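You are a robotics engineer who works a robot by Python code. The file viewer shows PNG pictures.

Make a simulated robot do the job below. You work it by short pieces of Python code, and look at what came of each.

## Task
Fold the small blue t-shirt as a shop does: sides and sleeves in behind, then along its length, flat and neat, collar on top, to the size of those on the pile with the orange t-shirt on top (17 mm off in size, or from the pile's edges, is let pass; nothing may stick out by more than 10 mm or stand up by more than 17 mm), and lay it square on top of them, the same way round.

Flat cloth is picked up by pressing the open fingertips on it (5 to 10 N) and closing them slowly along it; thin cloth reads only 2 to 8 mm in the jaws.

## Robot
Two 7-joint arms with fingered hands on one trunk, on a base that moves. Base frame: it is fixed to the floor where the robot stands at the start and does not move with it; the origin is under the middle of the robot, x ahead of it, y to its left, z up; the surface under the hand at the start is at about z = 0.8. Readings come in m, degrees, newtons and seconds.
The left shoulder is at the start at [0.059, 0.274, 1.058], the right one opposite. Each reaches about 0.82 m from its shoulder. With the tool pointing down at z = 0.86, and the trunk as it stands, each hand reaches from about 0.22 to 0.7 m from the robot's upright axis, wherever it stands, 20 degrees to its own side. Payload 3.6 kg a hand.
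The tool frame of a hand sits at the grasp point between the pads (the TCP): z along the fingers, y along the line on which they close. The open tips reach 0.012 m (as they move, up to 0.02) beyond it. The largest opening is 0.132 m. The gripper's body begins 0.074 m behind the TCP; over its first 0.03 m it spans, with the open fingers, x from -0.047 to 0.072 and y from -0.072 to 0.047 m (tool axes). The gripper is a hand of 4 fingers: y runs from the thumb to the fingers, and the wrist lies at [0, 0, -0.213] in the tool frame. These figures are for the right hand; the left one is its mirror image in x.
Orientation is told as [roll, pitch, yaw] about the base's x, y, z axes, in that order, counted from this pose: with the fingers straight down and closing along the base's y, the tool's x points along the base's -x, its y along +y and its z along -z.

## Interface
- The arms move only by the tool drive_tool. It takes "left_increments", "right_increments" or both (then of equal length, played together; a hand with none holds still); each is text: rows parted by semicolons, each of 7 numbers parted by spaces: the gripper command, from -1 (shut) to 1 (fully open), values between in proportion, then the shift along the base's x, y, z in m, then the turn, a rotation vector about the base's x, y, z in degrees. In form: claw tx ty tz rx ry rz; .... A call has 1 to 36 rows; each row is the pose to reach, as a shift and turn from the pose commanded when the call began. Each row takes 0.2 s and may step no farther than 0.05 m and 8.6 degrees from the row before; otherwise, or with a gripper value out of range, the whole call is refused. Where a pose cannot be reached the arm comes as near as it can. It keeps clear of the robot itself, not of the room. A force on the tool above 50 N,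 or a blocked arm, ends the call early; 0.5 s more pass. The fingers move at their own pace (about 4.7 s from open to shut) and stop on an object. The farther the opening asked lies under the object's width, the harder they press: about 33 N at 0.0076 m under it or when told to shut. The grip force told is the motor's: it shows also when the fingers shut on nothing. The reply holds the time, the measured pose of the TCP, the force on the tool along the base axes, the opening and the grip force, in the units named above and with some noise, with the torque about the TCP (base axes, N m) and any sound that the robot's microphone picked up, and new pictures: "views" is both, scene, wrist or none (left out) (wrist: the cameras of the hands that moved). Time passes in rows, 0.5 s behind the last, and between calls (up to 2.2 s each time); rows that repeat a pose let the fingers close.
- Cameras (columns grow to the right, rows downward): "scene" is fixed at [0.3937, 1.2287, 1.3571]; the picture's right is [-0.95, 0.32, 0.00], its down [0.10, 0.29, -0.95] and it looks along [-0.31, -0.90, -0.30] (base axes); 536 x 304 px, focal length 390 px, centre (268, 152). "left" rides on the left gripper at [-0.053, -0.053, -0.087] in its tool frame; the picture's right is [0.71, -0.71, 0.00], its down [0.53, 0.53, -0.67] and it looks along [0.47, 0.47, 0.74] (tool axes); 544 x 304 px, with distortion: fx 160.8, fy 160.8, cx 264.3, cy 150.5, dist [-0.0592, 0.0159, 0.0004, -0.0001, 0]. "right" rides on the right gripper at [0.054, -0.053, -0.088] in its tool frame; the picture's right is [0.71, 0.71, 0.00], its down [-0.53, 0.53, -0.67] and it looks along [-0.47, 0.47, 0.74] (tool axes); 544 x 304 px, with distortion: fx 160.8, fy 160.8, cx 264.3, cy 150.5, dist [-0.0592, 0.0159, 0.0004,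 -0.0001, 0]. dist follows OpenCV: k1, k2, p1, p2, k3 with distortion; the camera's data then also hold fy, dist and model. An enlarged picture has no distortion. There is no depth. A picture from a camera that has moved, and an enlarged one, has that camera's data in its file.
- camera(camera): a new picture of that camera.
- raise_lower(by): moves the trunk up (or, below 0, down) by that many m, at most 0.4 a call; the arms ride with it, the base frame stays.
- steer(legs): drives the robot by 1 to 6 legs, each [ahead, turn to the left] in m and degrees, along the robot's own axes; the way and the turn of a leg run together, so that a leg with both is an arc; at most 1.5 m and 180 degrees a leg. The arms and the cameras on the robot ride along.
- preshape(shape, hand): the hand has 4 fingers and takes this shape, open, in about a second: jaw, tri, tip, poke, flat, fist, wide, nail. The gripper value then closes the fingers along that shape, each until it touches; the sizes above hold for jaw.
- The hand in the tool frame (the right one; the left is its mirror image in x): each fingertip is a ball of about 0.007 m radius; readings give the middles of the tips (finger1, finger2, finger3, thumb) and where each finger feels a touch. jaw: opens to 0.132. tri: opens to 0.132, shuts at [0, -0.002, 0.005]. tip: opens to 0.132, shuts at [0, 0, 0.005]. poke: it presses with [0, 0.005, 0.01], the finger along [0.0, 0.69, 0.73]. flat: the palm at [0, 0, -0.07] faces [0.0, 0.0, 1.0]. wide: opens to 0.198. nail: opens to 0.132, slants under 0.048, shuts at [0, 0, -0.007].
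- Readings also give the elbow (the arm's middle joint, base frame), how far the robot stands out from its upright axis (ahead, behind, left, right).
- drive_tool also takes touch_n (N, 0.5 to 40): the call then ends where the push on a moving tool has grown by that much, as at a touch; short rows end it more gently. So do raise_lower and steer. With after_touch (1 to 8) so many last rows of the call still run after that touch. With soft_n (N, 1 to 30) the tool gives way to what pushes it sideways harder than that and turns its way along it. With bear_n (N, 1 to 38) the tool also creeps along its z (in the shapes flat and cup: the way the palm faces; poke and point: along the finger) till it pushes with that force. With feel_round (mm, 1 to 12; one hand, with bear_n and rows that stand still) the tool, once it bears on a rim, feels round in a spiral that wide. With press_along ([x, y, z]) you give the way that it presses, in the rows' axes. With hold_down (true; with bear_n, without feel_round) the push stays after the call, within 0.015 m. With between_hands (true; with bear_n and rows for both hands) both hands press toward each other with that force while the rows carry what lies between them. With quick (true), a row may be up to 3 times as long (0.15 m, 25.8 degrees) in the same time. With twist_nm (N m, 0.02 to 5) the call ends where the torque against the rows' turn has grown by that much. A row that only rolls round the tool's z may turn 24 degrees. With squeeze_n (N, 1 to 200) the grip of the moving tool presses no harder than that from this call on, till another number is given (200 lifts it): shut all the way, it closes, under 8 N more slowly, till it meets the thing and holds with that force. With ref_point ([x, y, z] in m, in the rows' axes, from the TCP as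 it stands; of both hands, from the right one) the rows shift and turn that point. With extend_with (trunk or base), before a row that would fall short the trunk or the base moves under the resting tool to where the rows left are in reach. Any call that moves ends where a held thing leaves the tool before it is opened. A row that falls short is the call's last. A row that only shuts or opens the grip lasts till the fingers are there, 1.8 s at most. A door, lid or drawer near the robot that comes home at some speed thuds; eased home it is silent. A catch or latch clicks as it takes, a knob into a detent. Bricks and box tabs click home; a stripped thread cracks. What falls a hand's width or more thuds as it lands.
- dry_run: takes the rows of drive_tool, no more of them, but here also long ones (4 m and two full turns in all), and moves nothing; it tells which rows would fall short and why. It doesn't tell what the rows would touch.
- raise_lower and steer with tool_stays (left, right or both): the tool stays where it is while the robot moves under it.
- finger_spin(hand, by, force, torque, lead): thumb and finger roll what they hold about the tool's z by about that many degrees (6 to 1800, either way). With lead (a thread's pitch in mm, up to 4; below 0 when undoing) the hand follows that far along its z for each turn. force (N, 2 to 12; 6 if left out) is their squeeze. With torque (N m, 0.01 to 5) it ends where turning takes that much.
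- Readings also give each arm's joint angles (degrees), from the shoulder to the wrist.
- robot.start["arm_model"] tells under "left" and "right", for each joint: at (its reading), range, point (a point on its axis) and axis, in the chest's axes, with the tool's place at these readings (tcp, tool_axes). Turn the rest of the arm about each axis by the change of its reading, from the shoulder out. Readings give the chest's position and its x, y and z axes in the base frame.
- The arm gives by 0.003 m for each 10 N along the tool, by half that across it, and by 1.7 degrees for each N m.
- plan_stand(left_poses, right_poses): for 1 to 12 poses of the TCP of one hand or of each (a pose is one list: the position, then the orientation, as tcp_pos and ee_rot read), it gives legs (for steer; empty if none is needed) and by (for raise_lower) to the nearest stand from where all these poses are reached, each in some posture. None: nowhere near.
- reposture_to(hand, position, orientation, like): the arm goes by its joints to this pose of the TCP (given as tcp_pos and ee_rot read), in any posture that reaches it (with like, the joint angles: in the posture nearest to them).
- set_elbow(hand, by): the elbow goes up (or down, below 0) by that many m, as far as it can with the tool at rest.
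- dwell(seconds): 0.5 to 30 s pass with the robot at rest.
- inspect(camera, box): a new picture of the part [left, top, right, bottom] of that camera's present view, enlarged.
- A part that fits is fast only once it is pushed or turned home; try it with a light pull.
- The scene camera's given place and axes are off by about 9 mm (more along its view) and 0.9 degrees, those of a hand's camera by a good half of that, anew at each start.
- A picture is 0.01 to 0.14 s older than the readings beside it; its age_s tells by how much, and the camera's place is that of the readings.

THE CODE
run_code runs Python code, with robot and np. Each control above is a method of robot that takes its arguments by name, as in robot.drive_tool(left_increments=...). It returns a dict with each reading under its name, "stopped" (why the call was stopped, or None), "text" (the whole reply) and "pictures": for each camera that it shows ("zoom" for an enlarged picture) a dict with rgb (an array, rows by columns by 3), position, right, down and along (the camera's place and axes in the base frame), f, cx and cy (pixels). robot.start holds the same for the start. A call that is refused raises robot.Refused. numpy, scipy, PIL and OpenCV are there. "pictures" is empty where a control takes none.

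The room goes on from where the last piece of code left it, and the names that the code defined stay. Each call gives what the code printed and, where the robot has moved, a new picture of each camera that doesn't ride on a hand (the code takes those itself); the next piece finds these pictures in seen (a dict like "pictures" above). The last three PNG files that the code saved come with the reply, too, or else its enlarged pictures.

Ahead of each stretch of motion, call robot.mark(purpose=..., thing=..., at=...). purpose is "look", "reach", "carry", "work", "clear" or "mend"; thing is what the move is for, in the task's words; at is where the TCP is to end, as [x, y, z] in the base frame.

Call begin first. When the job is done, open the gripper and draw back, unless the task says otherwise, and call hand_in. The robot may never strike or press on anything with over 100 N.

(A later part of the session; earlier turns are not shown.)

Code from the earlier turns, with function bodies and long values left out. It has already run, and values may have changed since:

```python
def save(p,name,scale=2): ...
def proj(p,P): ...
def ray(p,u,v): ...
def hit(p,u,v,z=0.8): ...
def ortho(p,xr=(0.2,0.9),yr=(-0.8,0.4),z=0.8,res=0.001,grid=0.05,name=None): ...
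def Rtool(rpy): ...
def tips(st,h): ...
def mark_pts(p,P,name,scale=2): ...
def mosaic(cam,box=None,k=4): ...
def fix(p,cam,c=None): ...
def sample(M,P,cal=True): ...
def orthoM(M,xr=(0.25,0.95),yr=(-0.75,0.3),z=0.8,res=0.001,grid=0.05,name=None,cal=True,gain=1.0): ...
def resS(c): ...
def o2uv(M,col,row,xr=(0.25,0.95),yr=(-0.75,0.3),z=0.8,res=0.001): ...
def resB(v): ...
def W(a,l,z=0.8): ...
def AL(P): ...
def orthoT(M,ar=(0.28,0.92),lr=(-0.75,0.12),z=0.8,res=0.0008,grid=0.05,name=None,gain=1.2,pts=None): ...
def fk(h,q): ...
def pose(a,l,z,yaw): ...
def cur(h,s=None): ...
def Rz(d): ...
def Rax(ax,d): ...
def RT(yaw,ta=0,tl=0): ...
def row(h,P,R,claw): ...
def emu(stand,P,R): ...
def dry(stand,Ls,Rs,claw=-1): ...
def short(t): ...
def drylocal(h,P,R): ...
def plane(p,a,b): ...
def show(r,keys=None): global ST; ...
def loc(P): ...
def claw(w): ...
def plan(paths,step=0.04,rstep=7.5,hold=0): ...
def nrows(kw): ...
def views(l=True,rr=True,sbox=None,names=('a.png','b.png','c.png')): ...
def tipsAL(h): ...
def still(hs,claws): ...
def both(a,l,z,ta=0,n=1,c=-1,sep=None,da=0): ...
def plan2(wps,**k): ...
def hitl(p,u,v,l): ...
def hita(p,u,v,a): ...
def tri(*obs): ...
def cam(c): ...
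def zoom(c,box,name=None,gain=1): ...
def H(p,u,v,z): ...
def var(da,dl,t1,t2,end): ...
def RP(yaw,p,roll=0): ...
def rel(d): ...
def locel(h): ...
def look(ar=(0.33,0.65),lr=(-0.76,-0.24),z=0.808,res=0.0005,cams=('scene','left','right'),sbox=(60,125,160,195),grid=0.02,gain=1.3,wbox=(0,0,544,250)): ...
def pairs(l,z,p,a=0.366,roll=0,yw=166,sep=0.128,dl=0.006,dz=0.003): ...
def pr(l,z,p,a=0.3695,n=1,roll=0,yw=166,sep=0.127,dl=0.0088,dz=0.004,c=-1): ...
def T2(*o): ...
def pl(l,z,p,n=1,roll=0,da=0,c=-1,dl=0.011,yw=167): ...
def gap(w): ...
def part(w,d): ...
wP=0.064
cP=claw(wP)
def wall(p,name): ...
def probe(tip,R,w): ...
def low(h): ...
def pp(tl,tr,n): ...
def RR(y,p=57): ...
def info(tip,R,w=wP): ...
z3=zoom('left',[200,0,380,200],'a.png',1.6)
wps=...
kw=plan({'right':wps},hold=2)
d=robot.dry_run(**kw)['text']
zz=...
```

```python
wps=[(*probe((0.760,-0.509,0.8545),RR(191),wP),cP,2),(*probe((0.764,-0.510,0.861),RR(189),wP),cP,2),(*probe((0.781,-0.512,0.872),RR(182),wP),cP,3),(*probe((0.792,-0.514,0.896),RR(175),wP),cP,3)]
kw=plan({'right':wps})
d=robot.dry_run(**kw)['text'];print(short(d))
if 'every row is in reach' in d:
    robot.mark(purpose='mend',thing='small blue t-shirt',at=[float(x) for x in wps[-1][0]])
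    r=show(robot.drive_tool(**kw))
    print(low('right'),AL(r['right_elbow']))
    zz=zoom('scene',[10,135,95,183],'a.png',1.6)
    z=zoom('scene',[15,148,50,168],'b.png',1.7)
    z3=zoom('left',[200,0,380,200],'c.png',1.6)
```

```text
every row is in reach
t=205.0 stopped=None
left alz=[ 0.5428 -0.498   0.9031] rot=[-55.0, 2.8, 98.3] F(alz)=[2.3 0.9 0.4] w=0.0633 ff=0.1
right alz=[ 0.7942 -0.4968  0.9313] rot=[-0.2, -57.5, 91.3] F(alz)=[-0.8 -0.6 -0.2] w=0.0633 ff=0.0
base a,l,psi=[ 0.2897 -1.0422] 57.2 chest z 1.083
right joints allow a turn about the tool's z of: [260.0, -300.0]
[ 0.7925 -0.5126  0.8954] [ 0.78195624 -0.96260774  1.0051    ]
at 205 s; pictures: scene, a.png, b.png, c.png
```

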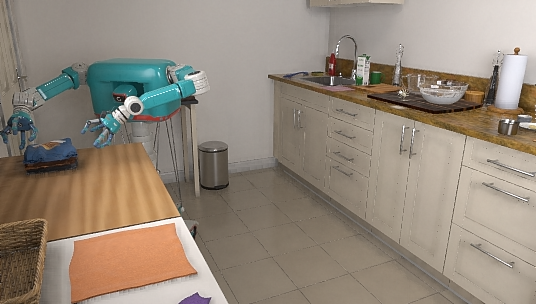

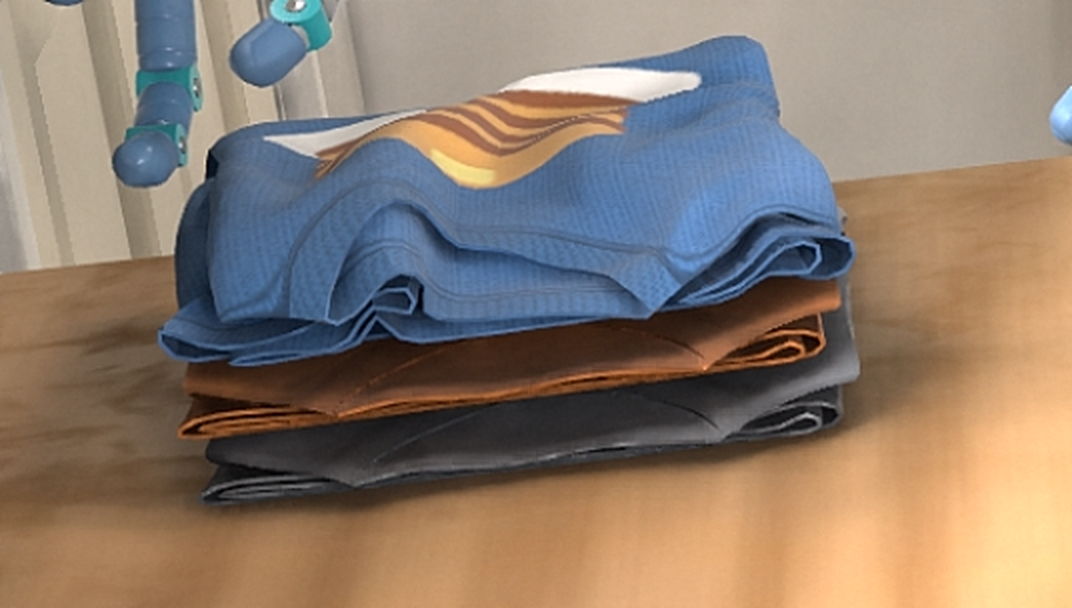

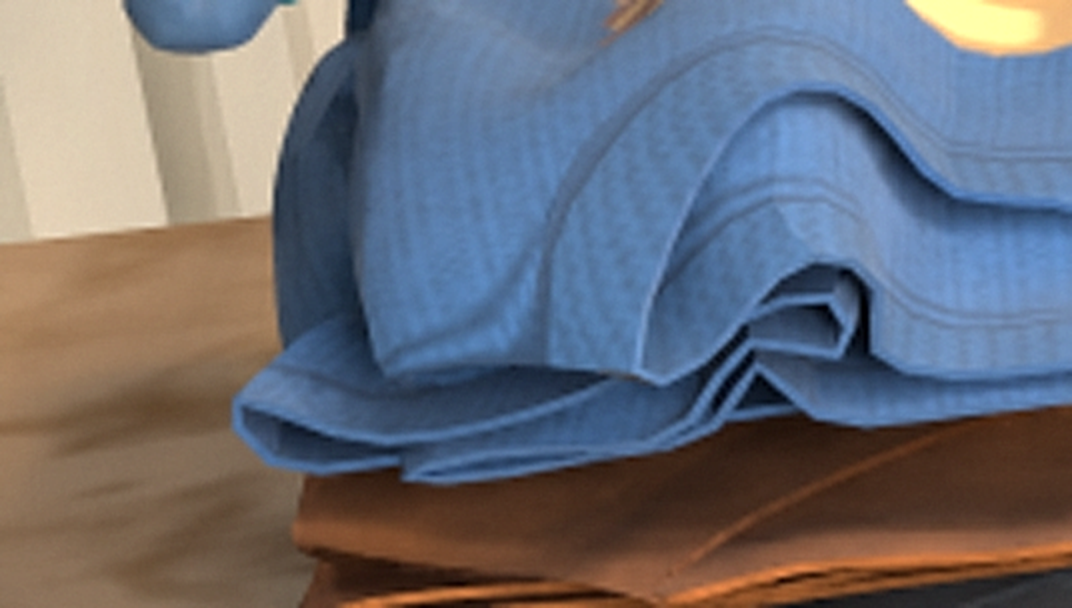

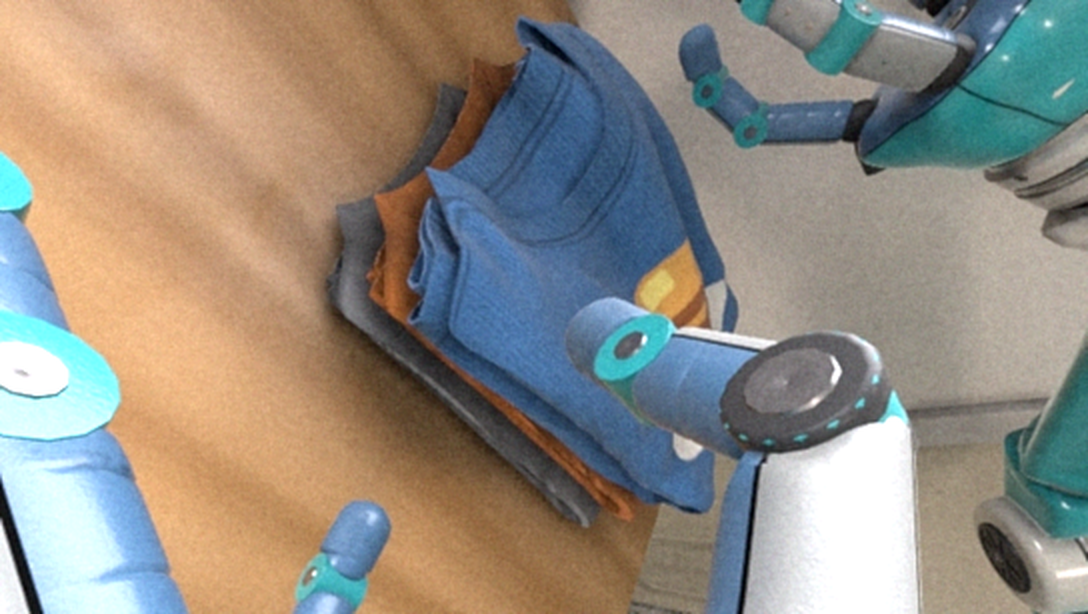

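```python
wps=[(*probe((0.760,-0.505,0.902),RR(178),wP),cP,2),(*probe((0.731,-0.498,0.898),RR(180),wP),cP,3),(*probe((0.732,-0.498,0.883),RR(180),wP),cP,2),(*probe((0.735,-0.498,0.871),RR(180),wP),cP,3)]
kw=plan({'right':wps},hold=2)
d=robot.dry_run(**kw)['text'];print(short(d))
if 'every row is in reach' in d:
    robot.mark(purpose='mend',thing='small blue t-shirt',at=[float(x) for x in wps[-1][0]])
    r=show(robot.drive_tool(**kw))
    print(low('right'),r.get('right_mean force'),AL(r['right_elbow']))
    zz=zoom('scene',[10,135,95,183],'a.png',1.6)
    z=zoom('scene',[15,148,50,168],'b.png',1.7)
```

```text
every row is in reach
t=208.0 stopped=None
left alz=[ 0.5429 -0.4981  0.903 ] rot=[-55.0, 2.8, 98.3] F(alz)=[2.2 1.3 0. ] w=0.0633 ff=0.1
right alz=[ 0.7349 -0.4807  0.9061] rot=[-0.2, -56.7, 96.6] F(alz)=[-0.8 -0.5  0.6] w=0.0637 ff=0.2
base a,l,psi=[ 0.2897 -1.0422] 57.2 chest z 1.083
right joints allow a turn about the tool's z of: [230.0, -300.0]
[ 0.7354 -0.4975  0.8711] [-0.68, -0.74, 0.5] [ 0.76177054 -0.94631794  0.993     ]
at 208 s; pictures: scene, a.png, b.png
```

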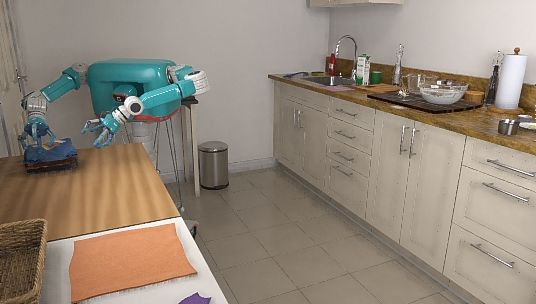

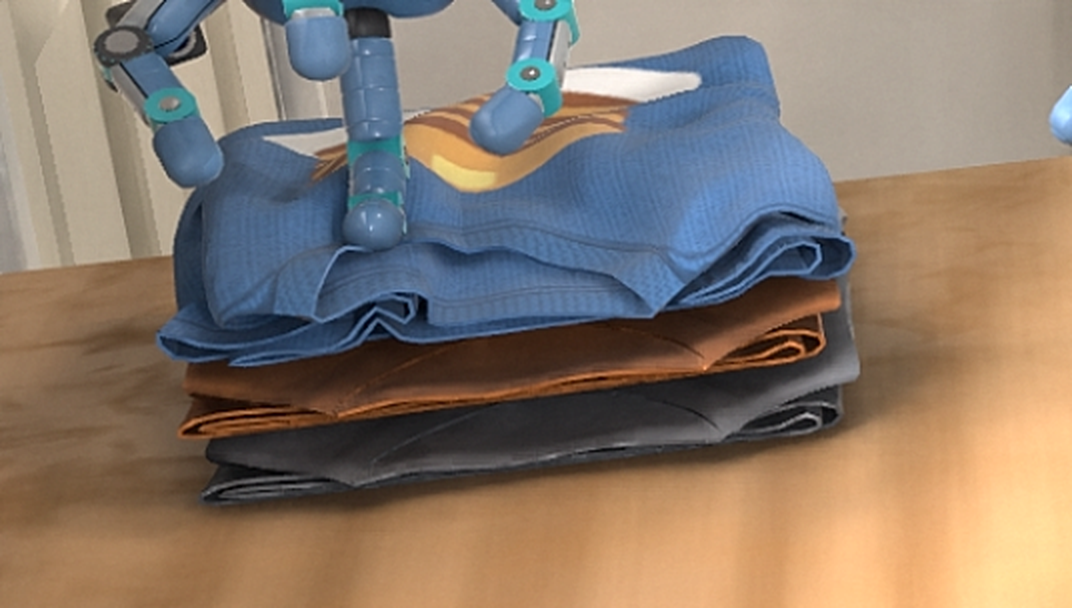

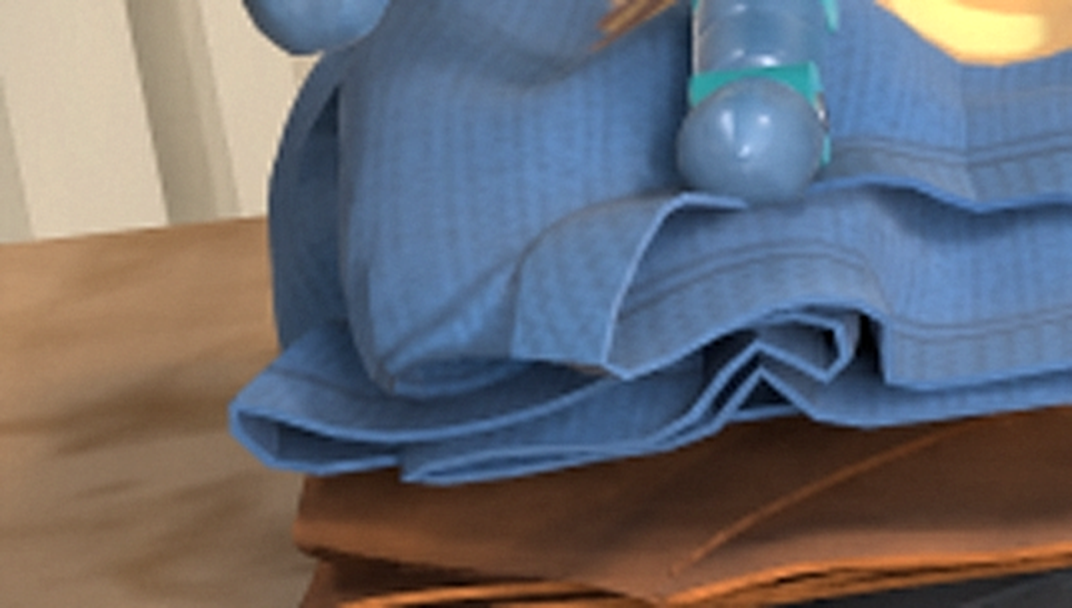

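```python
wps=[(*probe((0.7445,-0.498,0.870),RR(180),wP),cP,4)]
kw=plan({'right':wps},hold=2)
robot.mark(purpose='mend',thing='small blue t-shirt',at=[float(x) for x in wps[-1][0]])
r=show(robot.drive_tool(**kw))
print(low('right'),r.get('right_mean force'),AL(r['right_elbow']))
zz=zoom('scene',[10,135,95,183],'a.png',1.6)
z=zoom('scene',[15,148,50,168],'b.png',1.7)
```

```text
t=209.3 stopped=None
left alz=[ 0.5428 -0.498   0.903 ] rot=[-55.0, 2.8, 98.3] F(alz)=[2.2 1.2 0.1] w=0.0633 ff=0.1
right alz=[ 0.744  -0.4812  0.9051] rot=[0.8, -56.9, 96.3] F(alz)=[-1.1 -0.4  0.5] w=0.0633 ff=0.1
base a,l,psi=[ 0.2897 -1.0422] 57.2 chest z 1.083
right joints allow a turn about the tool's z of: [240.0, -300.0]
[ 0.7443 -0.4979  0.87  ] [-0.99, -0.68, 0.38] [ 0.76481412 -0.94787248  0.9939    ]
at 209 s; pictures: scene, a.png, b.png
```

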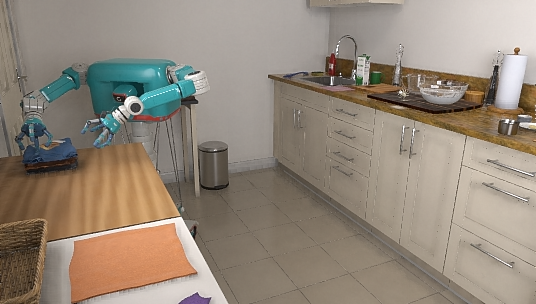

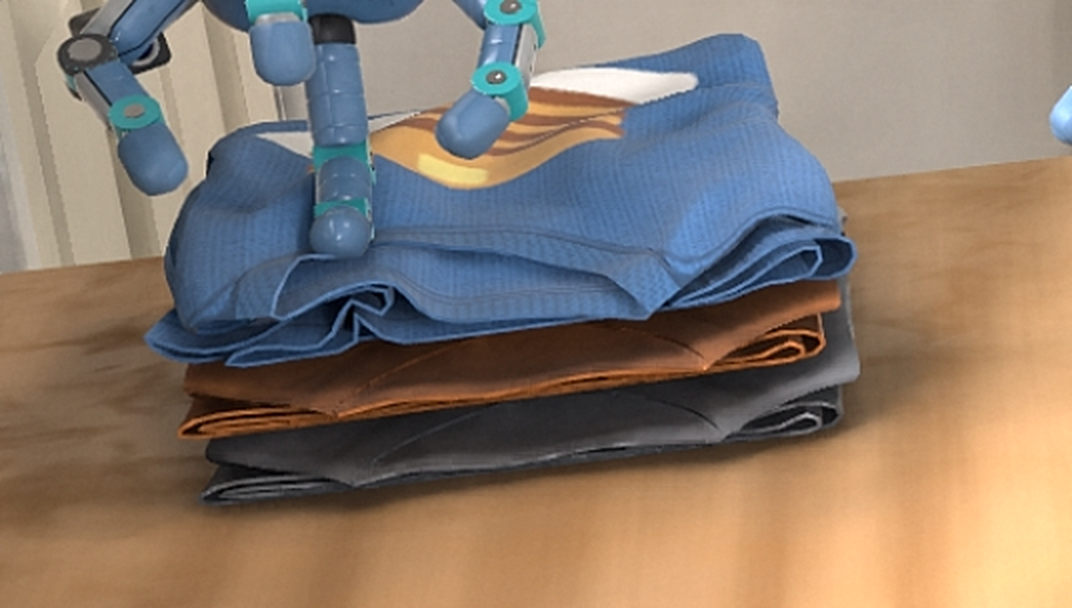

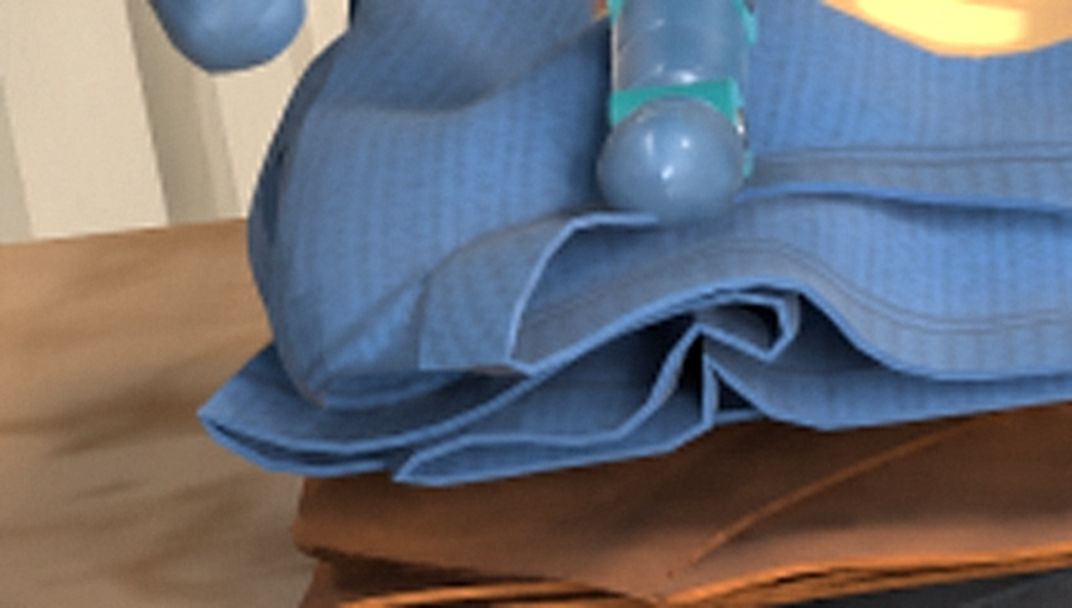

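```python
wps=[(*probe((0.744,-0.499,0.882),RR(180),wP),cP,3),(*probe((0.744,-0.51,0.912),RR(178),wP),cP,3)]
kw=plan({'right':wps})
robot.mark(purpose='mend',thing='small blue t-shirt',at=[float(x) for x in wps[-1][0]])
r=show(robot.drive_tool(**kw))
print(low('right'),AL(r['right_elbow']))
zz=zoom('scene',[10,135,95,183],'a.png',1.6)
z=zoom('scene',[15,148,50,168],'b.png',1.7)
z3=zoom('left',[200,0,380,200],'c.png',1.6)
```

```text
t=210.9 stopped=None
left alz=[ 0.5428 -0.4979  0.903 ] rot=[-55.0, 2.8, 98.3] F(alz)=[2.2 1.2 0.2] w=0.0633 ff=0.0
right alz=[ 0.7448 -0.4932  0.9474] rot=[-0.5, -56.9, 94.6] F(alz)=[-0.7 -0.5  0. ] w=0.0633 ff=0.1
base a,l,psi=[ 0.2897 -1.0422] 57.2 chest z 1.083
right joints allow a turn about the tool's z of: [230.0, -290.0]
[ 0.7437 -0.5091  0.9116] [ 0.77620746 -0.95299517  1.009     ]
at 211 s; pictures: scene, a.png, b.png, c.png
```

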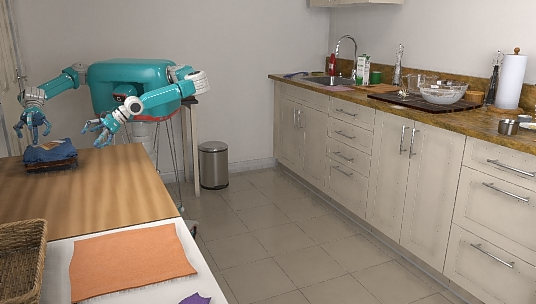

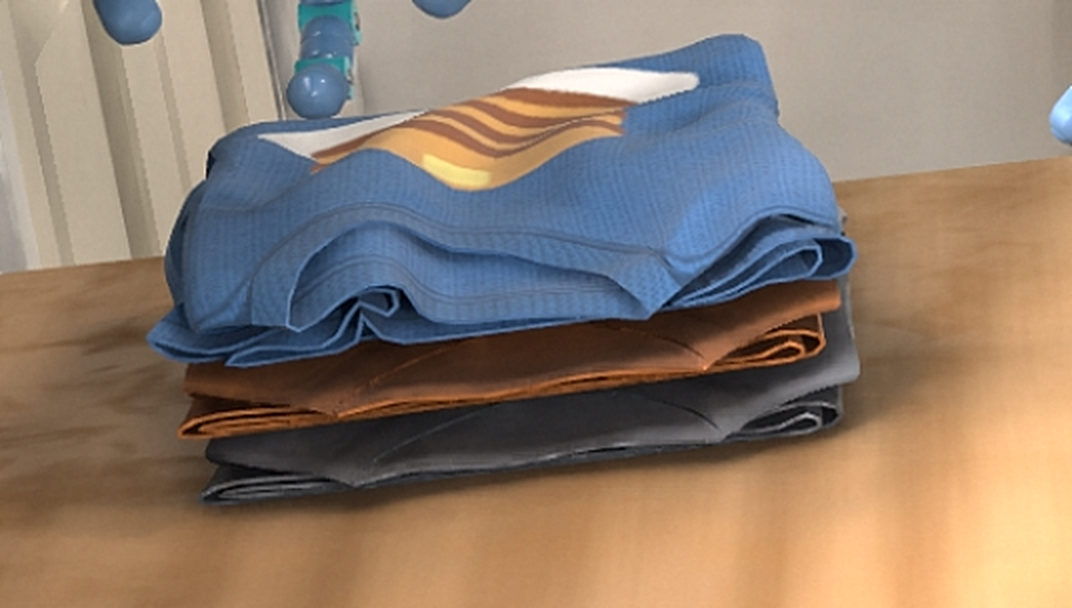

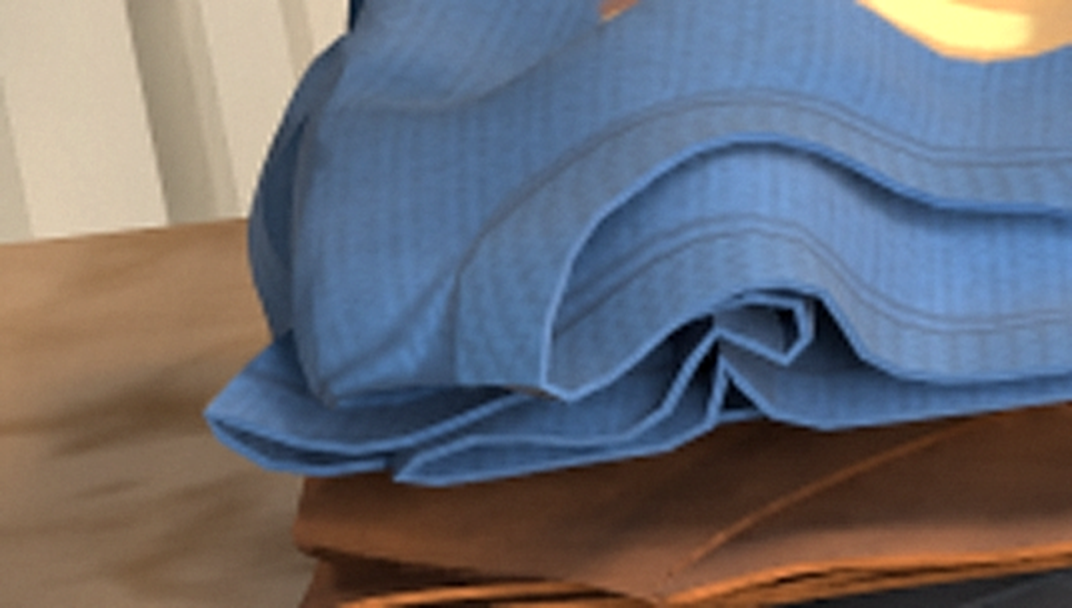

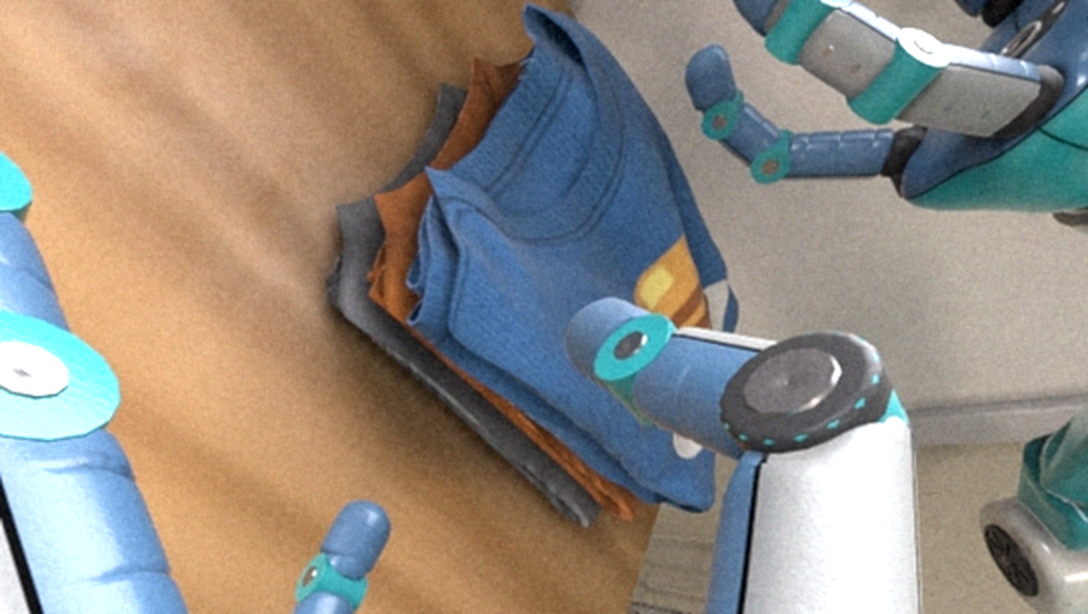

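```python
z4=zoom('left',[290,110,380,180],'a.png',1.9)
z6=zoom('right',[330,40,544,304],'b.png',2.2)
z5=zoom('scene',[42,135,82,158],'c.png',1.7)
print(AL(z6['position']),AL(z4['position']))
```

```text
[ 0.7951555  -0.59782848  0.95245414] [ 0.50207373 -0.4428982   0.98981716]
at 211 s; pictures: a.png, b.png, c.png
```

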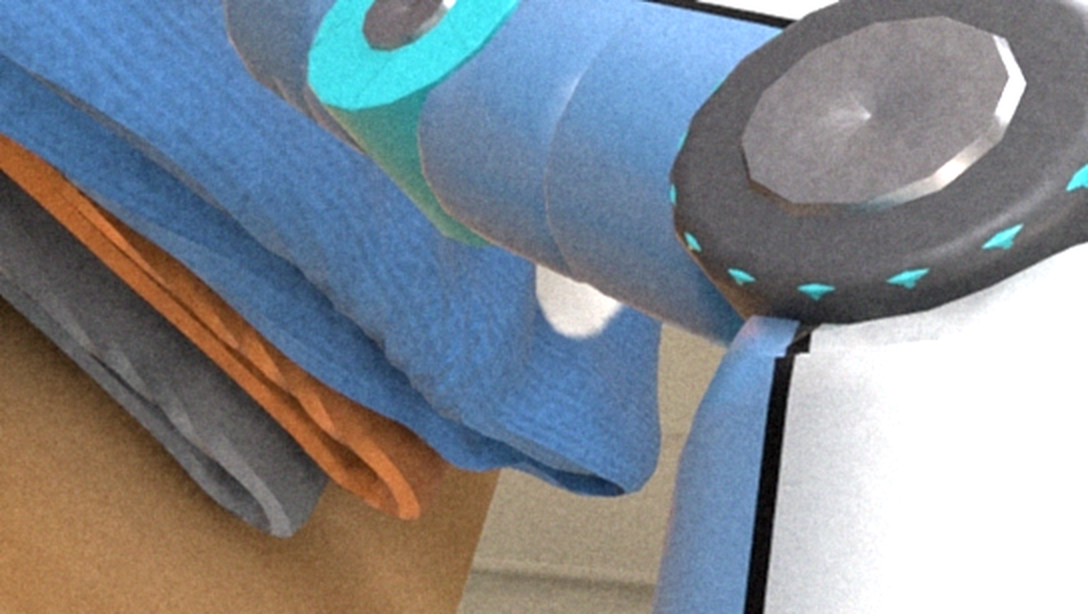

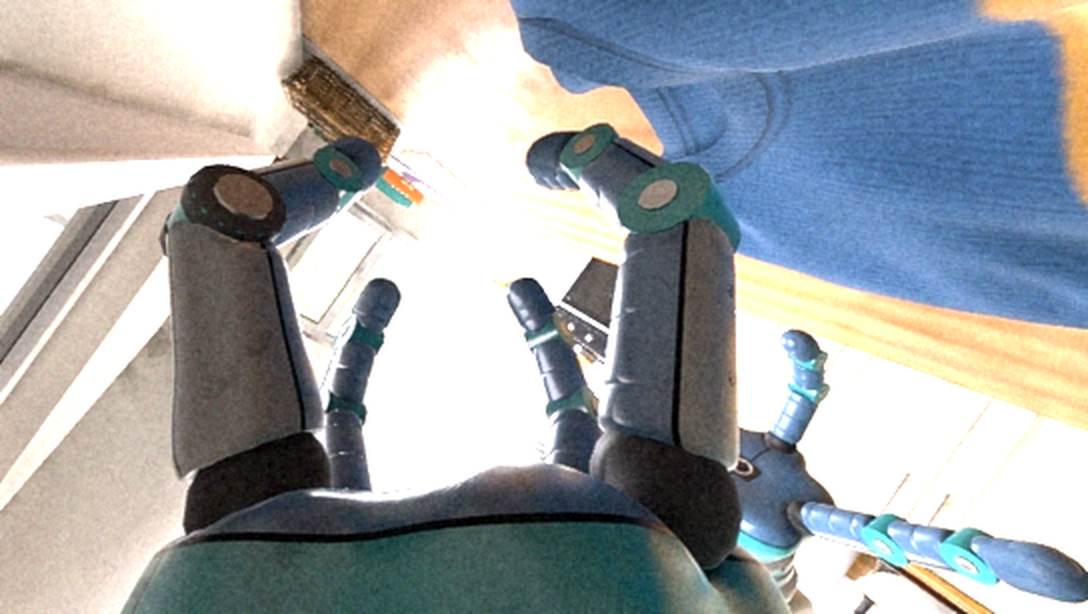

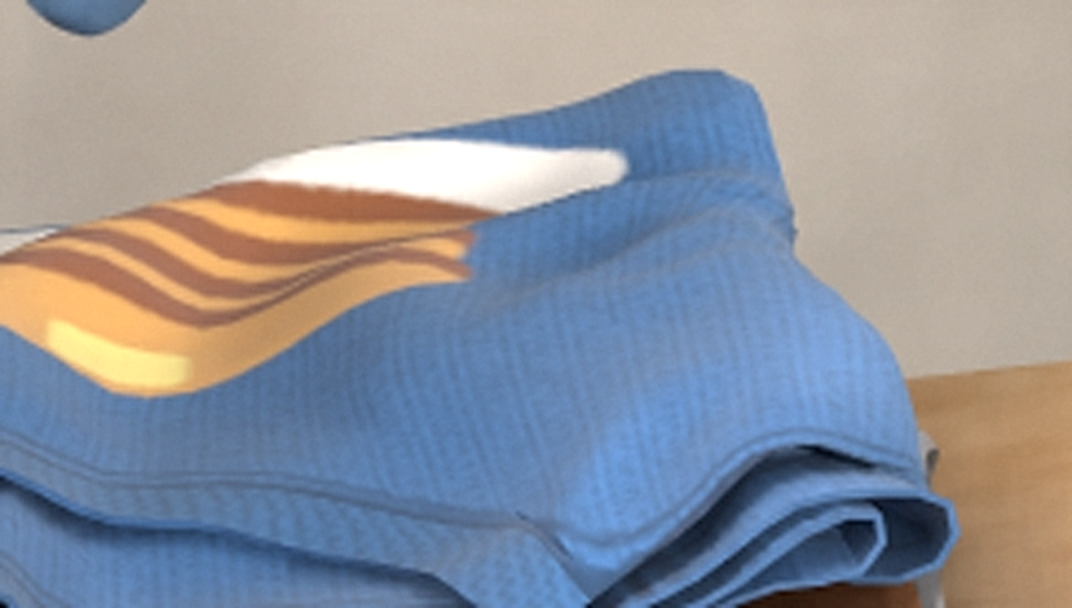

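```python
print('corner top',T2((z5,745,82),(z4,652,472)))
print('corner nose',T2((z5,765,110),(z4,625,492)))
print('plate end',T2((z5,627,165),(z4,582,337)))
print('butter',T2((zz,455,173),(z3,652,292)))
print('collar near tip',T2((zz,648,316),(z3,427,168)))
print('collar far tip',T2((zz,298,331),(z3,527,6)))
print('hem near corner',T2((zz,855,255),(z3,408,322)))
print('orange near tip',T2((zz,705,370),(z3,376,196)))
print('orange far tip',T2((zz,335,412),(z3,474,60)))
print('orange fold corner',H(z4,412,518,0.828),H(z4,412,518,0.834),'gray',H(z4,285,536,0.805))
print('neck front',T2((zz,500,252),(z3,575,190)))
print('blue bottom near fold',H(z4,480,470,0.845))
```

```text
corner top (array([ 0.6251, -0.6595,  0.8782]), [0.0, 0.0])
corner nose (array([ 0.6231, -0.6638,  0.8721]), [0.0001, 0.0001])
plate end (array([ 0.6425, -0.6419,  0.8699]), [0.0011, 0.0011])
butter (array([ 0.7121, -0.5842,  0.8599]), [0.0041, 0.0041])
collar near tip (array([ 0.6552, -0.4608,  0.844 ]), [0.002, 0.002])
collar far tip (array([ 0.7474, -0.4528,  0.8549]), [0.0019, 0.0019])
hem near corner (array([ 0.5965, -0.4853,  0.8487]), [0.0019, 0.0019])
orange near tip (array([ 0.6419, -0.454 ,  0.8269]), [0.0017, 0.0017])
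orange far tip (array([ 0.7407, -0.4516,  0.8273]), [0.0036, 0.0036])
orange fold corner [ 0.6175 -0.6697  0.828 ] [ 0.6132 -0.6613  0.834 ] gray [ 0.6071 -0.6625  0.805 ]
neck front (array([ 0.6986, -0.5122,  0.8574]), [0.001, 0.001])
blue bottom near fold [ 0.6248 -0.6612  0.845 ]
at 211 s; pictures: none, as the robot has not moved
```

```python
RL2=RT(93,50)
def Lw(t,n,R=None): return (*probe(t,RL2 if R is None else R,wP),cP,n)
def Rw(t,n,y=178): return (*probe(t,RR(y),wP),cP,n)
wps=[(Lw((0.555,-0.56,0.895),4,RT(93,53)),Rw((0.748,-0.505,0.945),4)),(Lw((0.615,-0.635,0.903),4),Rw((0.752,-0.50,0.968),4)),(Lw((0.641,-0.655,0.897),3),Rw((0.752,-0.50,0.97),3))]
kw=plan2(wps)
d=robot.dry_run(**kw)['text'];print(short(d))
if 'every row is in reach' in d:
    robot.mark(purpose='reach',thing='small blue t-shirt',at=[float(x) for x in wps[-1][0][0]])
    r=show(robot.drive_tool(**kw))
    print(low('left'),AL(r['right_elbow']),AL(r['left_elbow']))
    zz=zoom('scene',[10,125,95,173],'a.png',1.6)
    z3=zoom('left',[60,0,440,280],'b.png',1.6)
    z4=zoom('left',[190,70,330,200],'c.png',1.6)
```

```text
every row is in reach
t=213.5 stopped=None
left alz=[ 0.6632 -0.6534  0.9304] rot=[-50.2, 2.4, 98.7] F(alz)=[2.  1.  0.5] w=0.0633 ff=0.0
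right alz=[ 0.7525 -0.4823  1.0051] rot=[0.4, -57.0, 94.4] F(alz)=[-0.8 -0.5 -0.3] w=0.0633 ff=0.1
base a,l,psi=[ 0.2897 -1.0422] 57.2 chest z 1.082
left joints allow a turn about the tool's z of: [290.0, -180.0]
right joints allow a turn about the tool's z of: [270.0, -110.0]
[ 0.6431 -0.6556  0.8961] [ 0.77381802 -0.93863235  1.0431    ] [ 0.22711931 -0.56836416  1.118     ]
at 214 s; pictures: scene, a.png, b.png, c.png
```

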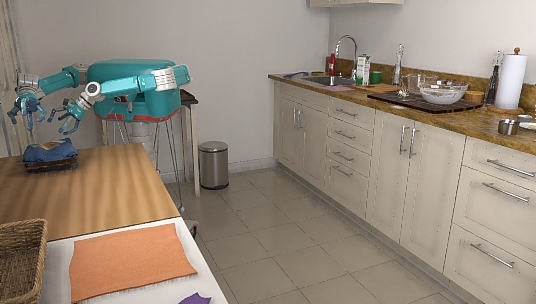

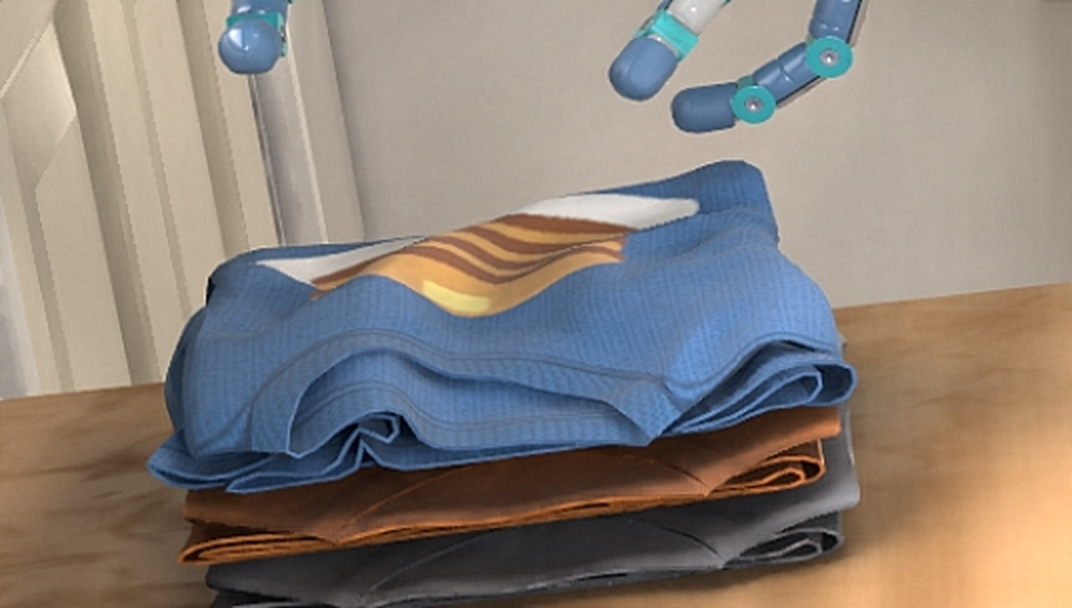

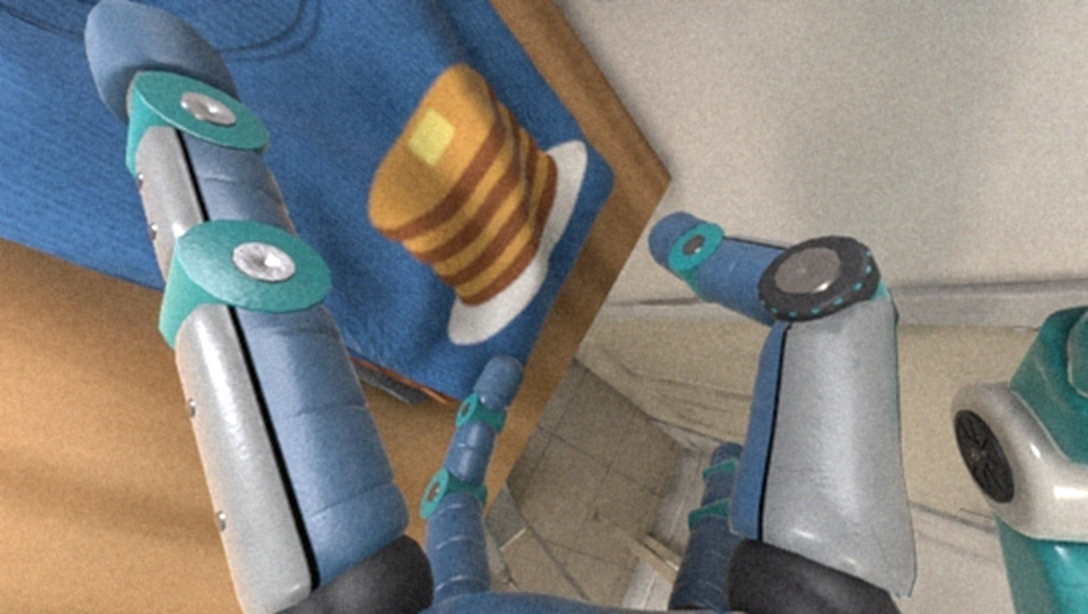

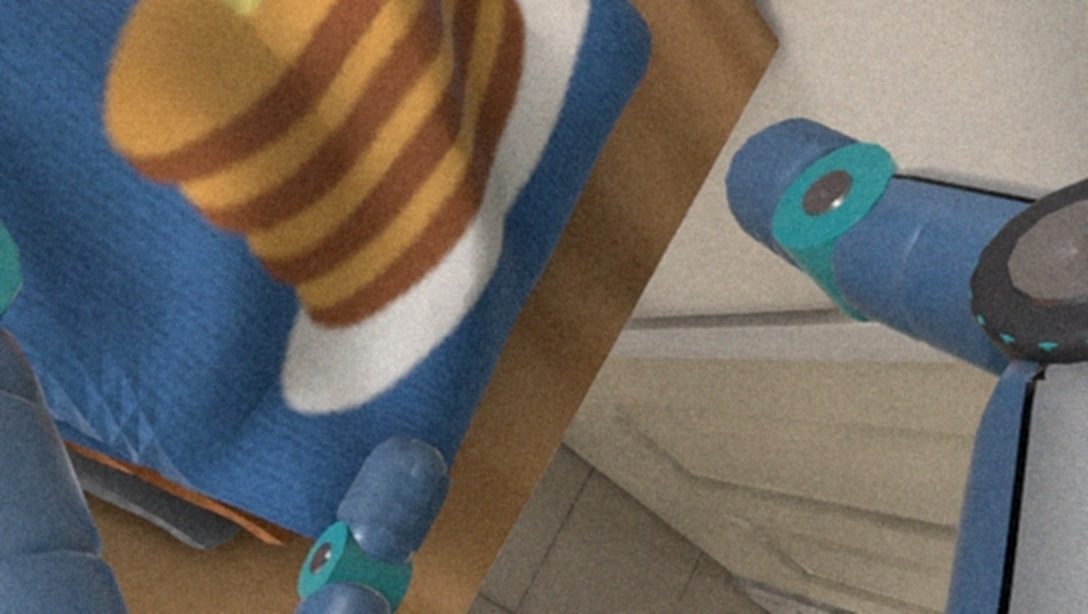

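```python
Ml=mosaic('left',[0,0,420,260],k=3)
orthoT(Ml,ar=(0.56,0.84),lr=(-0.72,-0.40),z=0.866,res=0.0004,grid=0.02,gain=1.6,name='a.png')
print(AL(z4['position']))
print('plate near',T2((zz,698,207),(z4,310,412)))
print('plate far',T2((zz,257,263),(z3,580,142)))
print('butter',T2((zz,455,298),(z3,432,136)))
print('plate ridge',T2((zz,520,212),(z4,490,200)))
print('orange fold corner',H(z4,280,543,0.828),'gray',H(z4,207,548,0.806))
```

```text
[ 0.62965182 -0.59875461  1.0203726 ]
plate near (array([ 0.6433, -0.6418,  0.8708]), [0.0002, 0.0002])
plate far (array([ 0.7716, -0.6341,  0.868 ]), [0.0022, 0.0022])
butter (array([ 0.7124, -0.5824,  0.864 ]), [0.0014, 0.0014])
plate ridge (array([ 0.6991, -0.6462,  0.8756]), [0.0027, 0.0027])
orange fold corner [ 0.6158 -0.6666  0.828 ] gray [ 0.6046 -0.6583  0.806 ]
at 214 s; pictures: a.png
```

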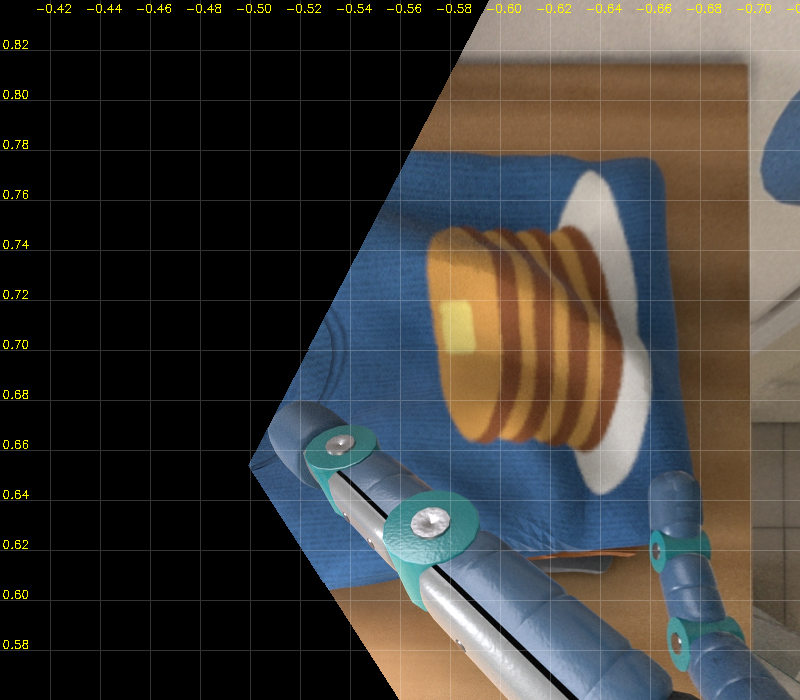

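```python
kw=plan({'left':[Lw((0.642,-0.657,0.876),4),Lw((0.641,-0.658,0.862),6),Lw((0.641,-0.658,0.842),18)]})
robot.mark(purpose='work',thing='small blue t-shirt',at=[float(x) for x in probe((0.641,-0.658,0.852),RL2,wP)[0]])
r=show(robot.drive_tool(touch_n=5,**kw))
print(low('left'))
zz1=zoom('scene',[10,125,95,173],'a.png',1.6)
t=low('left')
kw=plan({'left':[Lw((0.641,-0.658,float(t[2])+0.008),2),Lw((0.641,-0.658,0.895),4)]})
r=show(robot.drive_tool(**kw))
zz=zoom('scene',[10,125,95,173],'b.png',1.6)
z4=zoom('left',[190,70,330,200],'c.png',1.6)
```

```text
t=219.2 stopped=stopped in row 26 (left hand): the force on the tool changed by as much as was asked; the commanded pose now lies on the row's line, as far along as the tool got
left alz=[ 0.661  -0.6557  0.8839] rot=[-49.8, 2.2, 98.1] F(alz)=[1.4 0.3 4.4] w=0.0623 ff=0.1
right alz=[ 0.7522 -0.4824  1.0056] rot=[0.4, -57.0, 94.4] F(alz)=[-0.5 -0.7 -0.2] w=0.0633 ff=0.1
base a,l,psi=[ 0.2897 -1.0422] 57.2 chest z 1.083
left joints allow a turn about the tool's z of: [290.0, -180.0]
stopped in row 26 (left hand): the force on the tool changed by as much as was asked; the commanded pose now lies on the row's line, as far along as the tool got
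[ 0.6411 -0.6577  0.8508]
t=221.1 stopped=None
left alz=[ 0.6627 -0.6564  0.9265] rot=[-49.9, 2.4, 98.5] F(alz)=[2.3 0.3 0.2] w=0.0633 ff=0.1
right alz=[ 0.7526 -0.4822  1.0055] rot=[0.4, -57.0, 94.4] F(alz)=[-0.6 -0.7  0. ] w=0.0633 ff=0.1
base a,l,psi=[ 0.2897 -1.0422] 57.2 chest z 1.083
left joints allow a turn about the tool's z of: [290.0, -180.0]
at 221 s; pictures: scene, a.png, b.png, c.png
```

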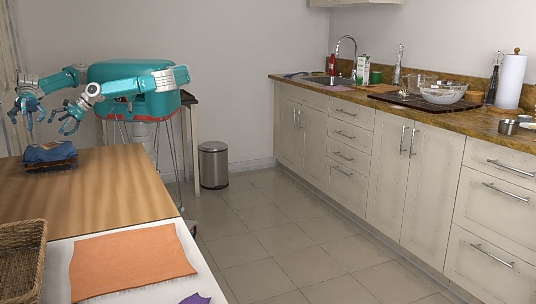

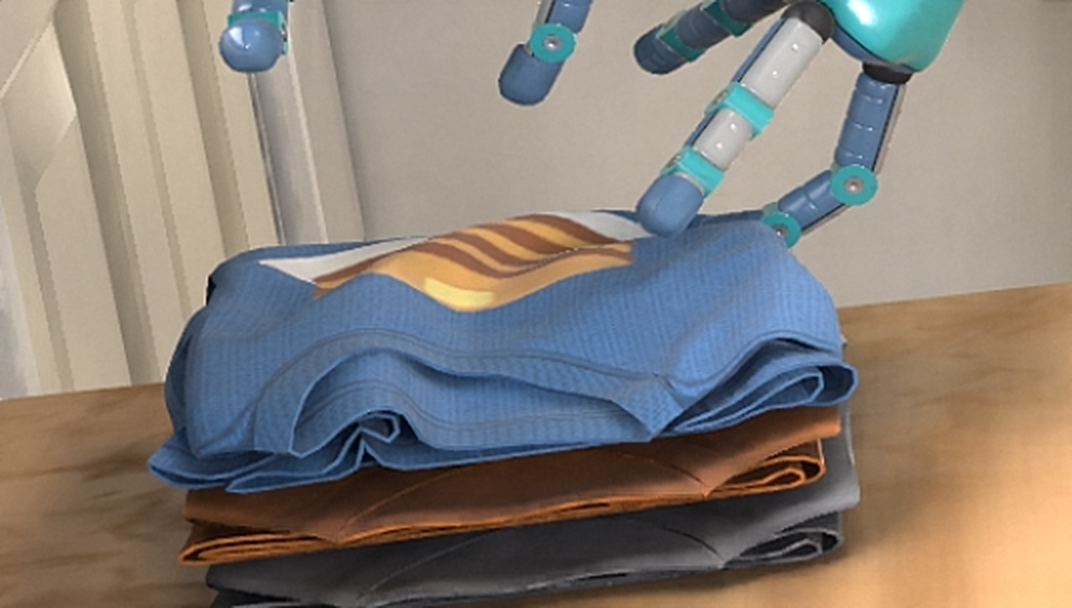

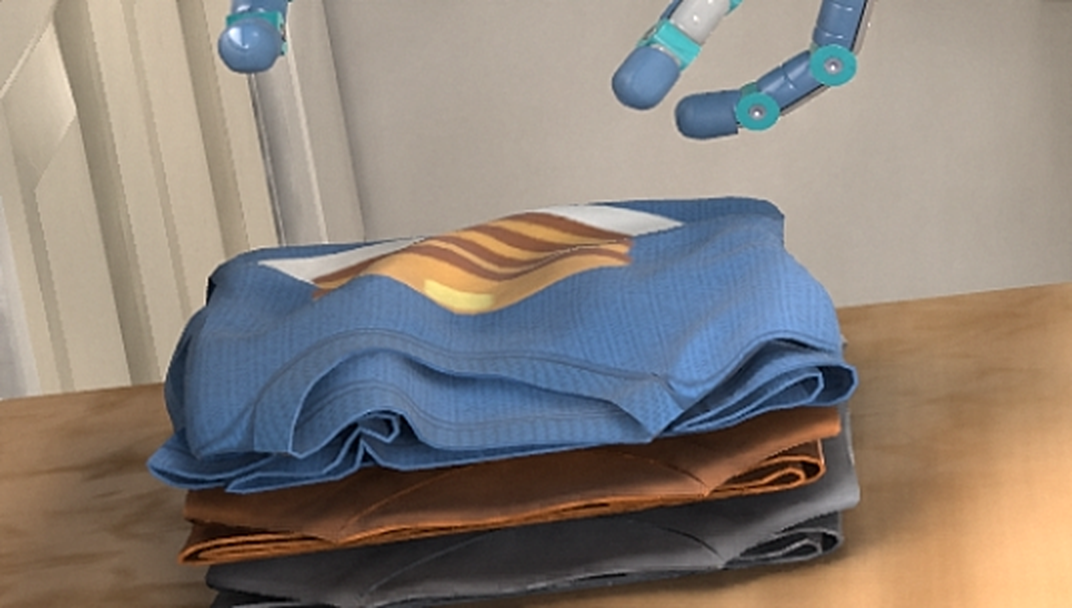

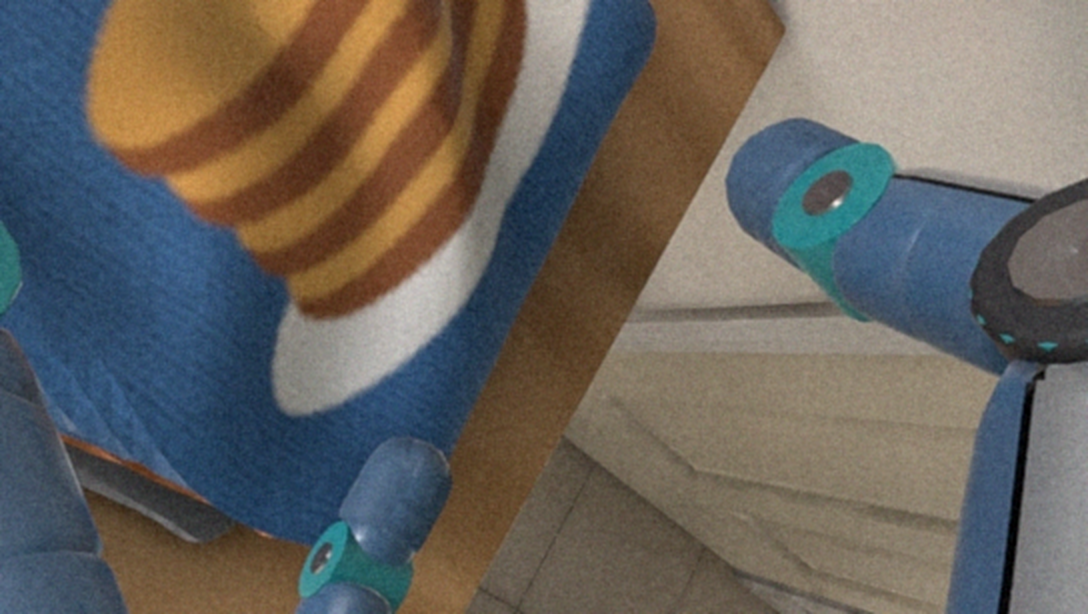

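```python
def handpts(P,R,h,shape):
    S=[]
    for k,d in enumerate([(1,0),(0,1),(-1,0),(0,-1)]):
        if shape=='tip' and d[0]!=0: ch=[(0.095,0.005),(0.088,-0.02),(0.075,-0.04),(0.04,-0.075)]
        else: ch=[(0.039,0.005),(0.053,-0.016),(0.076,-0.031),(0.04,-0.075)]
        for (r0,z0),(r1,z1) in zip(ch[:-1],ch[1:]):
            for s in np.linspace(0,1,4):
                rr=r0+(r1-r0)*s;S.append((d[0]*rr,d[1]*rr,z0+(z1-z0)*s,0.011))
    for z in np.linspace(-0.11,-0.24,6): S.append((0,0,z,0.052))
    S.append((0.054 if h=='right' else -0.054,-0.053,-0.095,0.022))
    S=np.array(S);return P+S[:,:3]@R.T,S[:,3]
def gap(Lp,Rp):
    A,ra=handpts(Lp[0],Lp[1],'left','tip');B,rb=handpts(Rp[0],Rp[1],'right','jaw')
    return round(float((np.linalg.norm(A[:,None]-B[None],axis=2)-ra[:,None]-rb[None]).min()),4)
print('now',gap(cur('left'),cur('right')))
for rt in((0.752,-0.50,0.97),(0.76,-0.49,1.02),(0.76,-0.48,1.05)):
    print(rt,[gap(Lw(t,1),Rw(rt,1)) for t in((0.703,-0.64,0.89),(0.703,-0.64,0.855),(0.73,-0.60,0.888),(0.73,-0.60,0.858))])
for nm,(u,v,ls) in dict(ridge=(540,207,(-0.62,-0.635,-0.65)),ridge2=(400,253,(-0.58,-0.60)),ridge3=(360,280,(-0.56,-0.575)),arch=(370,345,(-0.50,-0.51)),arch2=(370,330,(-0.52,)),foldfar=(270,246,(-0.645,-0.655)),foldnear=(740,197,(-0.665,)),nearside=(750,222,(-0.60,-0.62))).items():
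    print(nm,[hitl(zz,u/2,v/2,l).round(4).tolist() for l in ls])
```

```text
now 0.049
(0.752, -0.5, 0.97) [0.0047, 0.0281, -0.0096, 0.0113]
(0.76, -0.49, 1.02) [0.0457, 0.0547, 0.015, 0.0179]
(0.76, -0.48, 1.05) [0.0588, 0.0708, 0.0191, 0.0355]
ridge [[0.6882, -0.62, 0.8819], [0.6895, -0.635, 0.8781], [0.6908, -0.65, 0.8742]]
ridge2 [[0.7262, -0.58, 0.882], [0.7284, -0.6, 0.8767]]
ridge3 [[0.7363, -0.56, 0.8799], [0.738, -0.575, 0.8758]]
arch [[0.7298, -0.5, 0.8752], [0.731, -0.51, 0.8723]]
arch2 [[0.7314, -0.52, 0.8743]]
foldfar [[0.7699, -0.645, 0.8718], [0.7712, -0.655, 0.8692]]
foldnear [[0.6315, -0.665, 0.8665]]
nearside [[0.6262, -0.6, 0.8745], [0.6273, -0.62, 0.8692]]
at 221 s; pictures: none, as the robot has not moved
```

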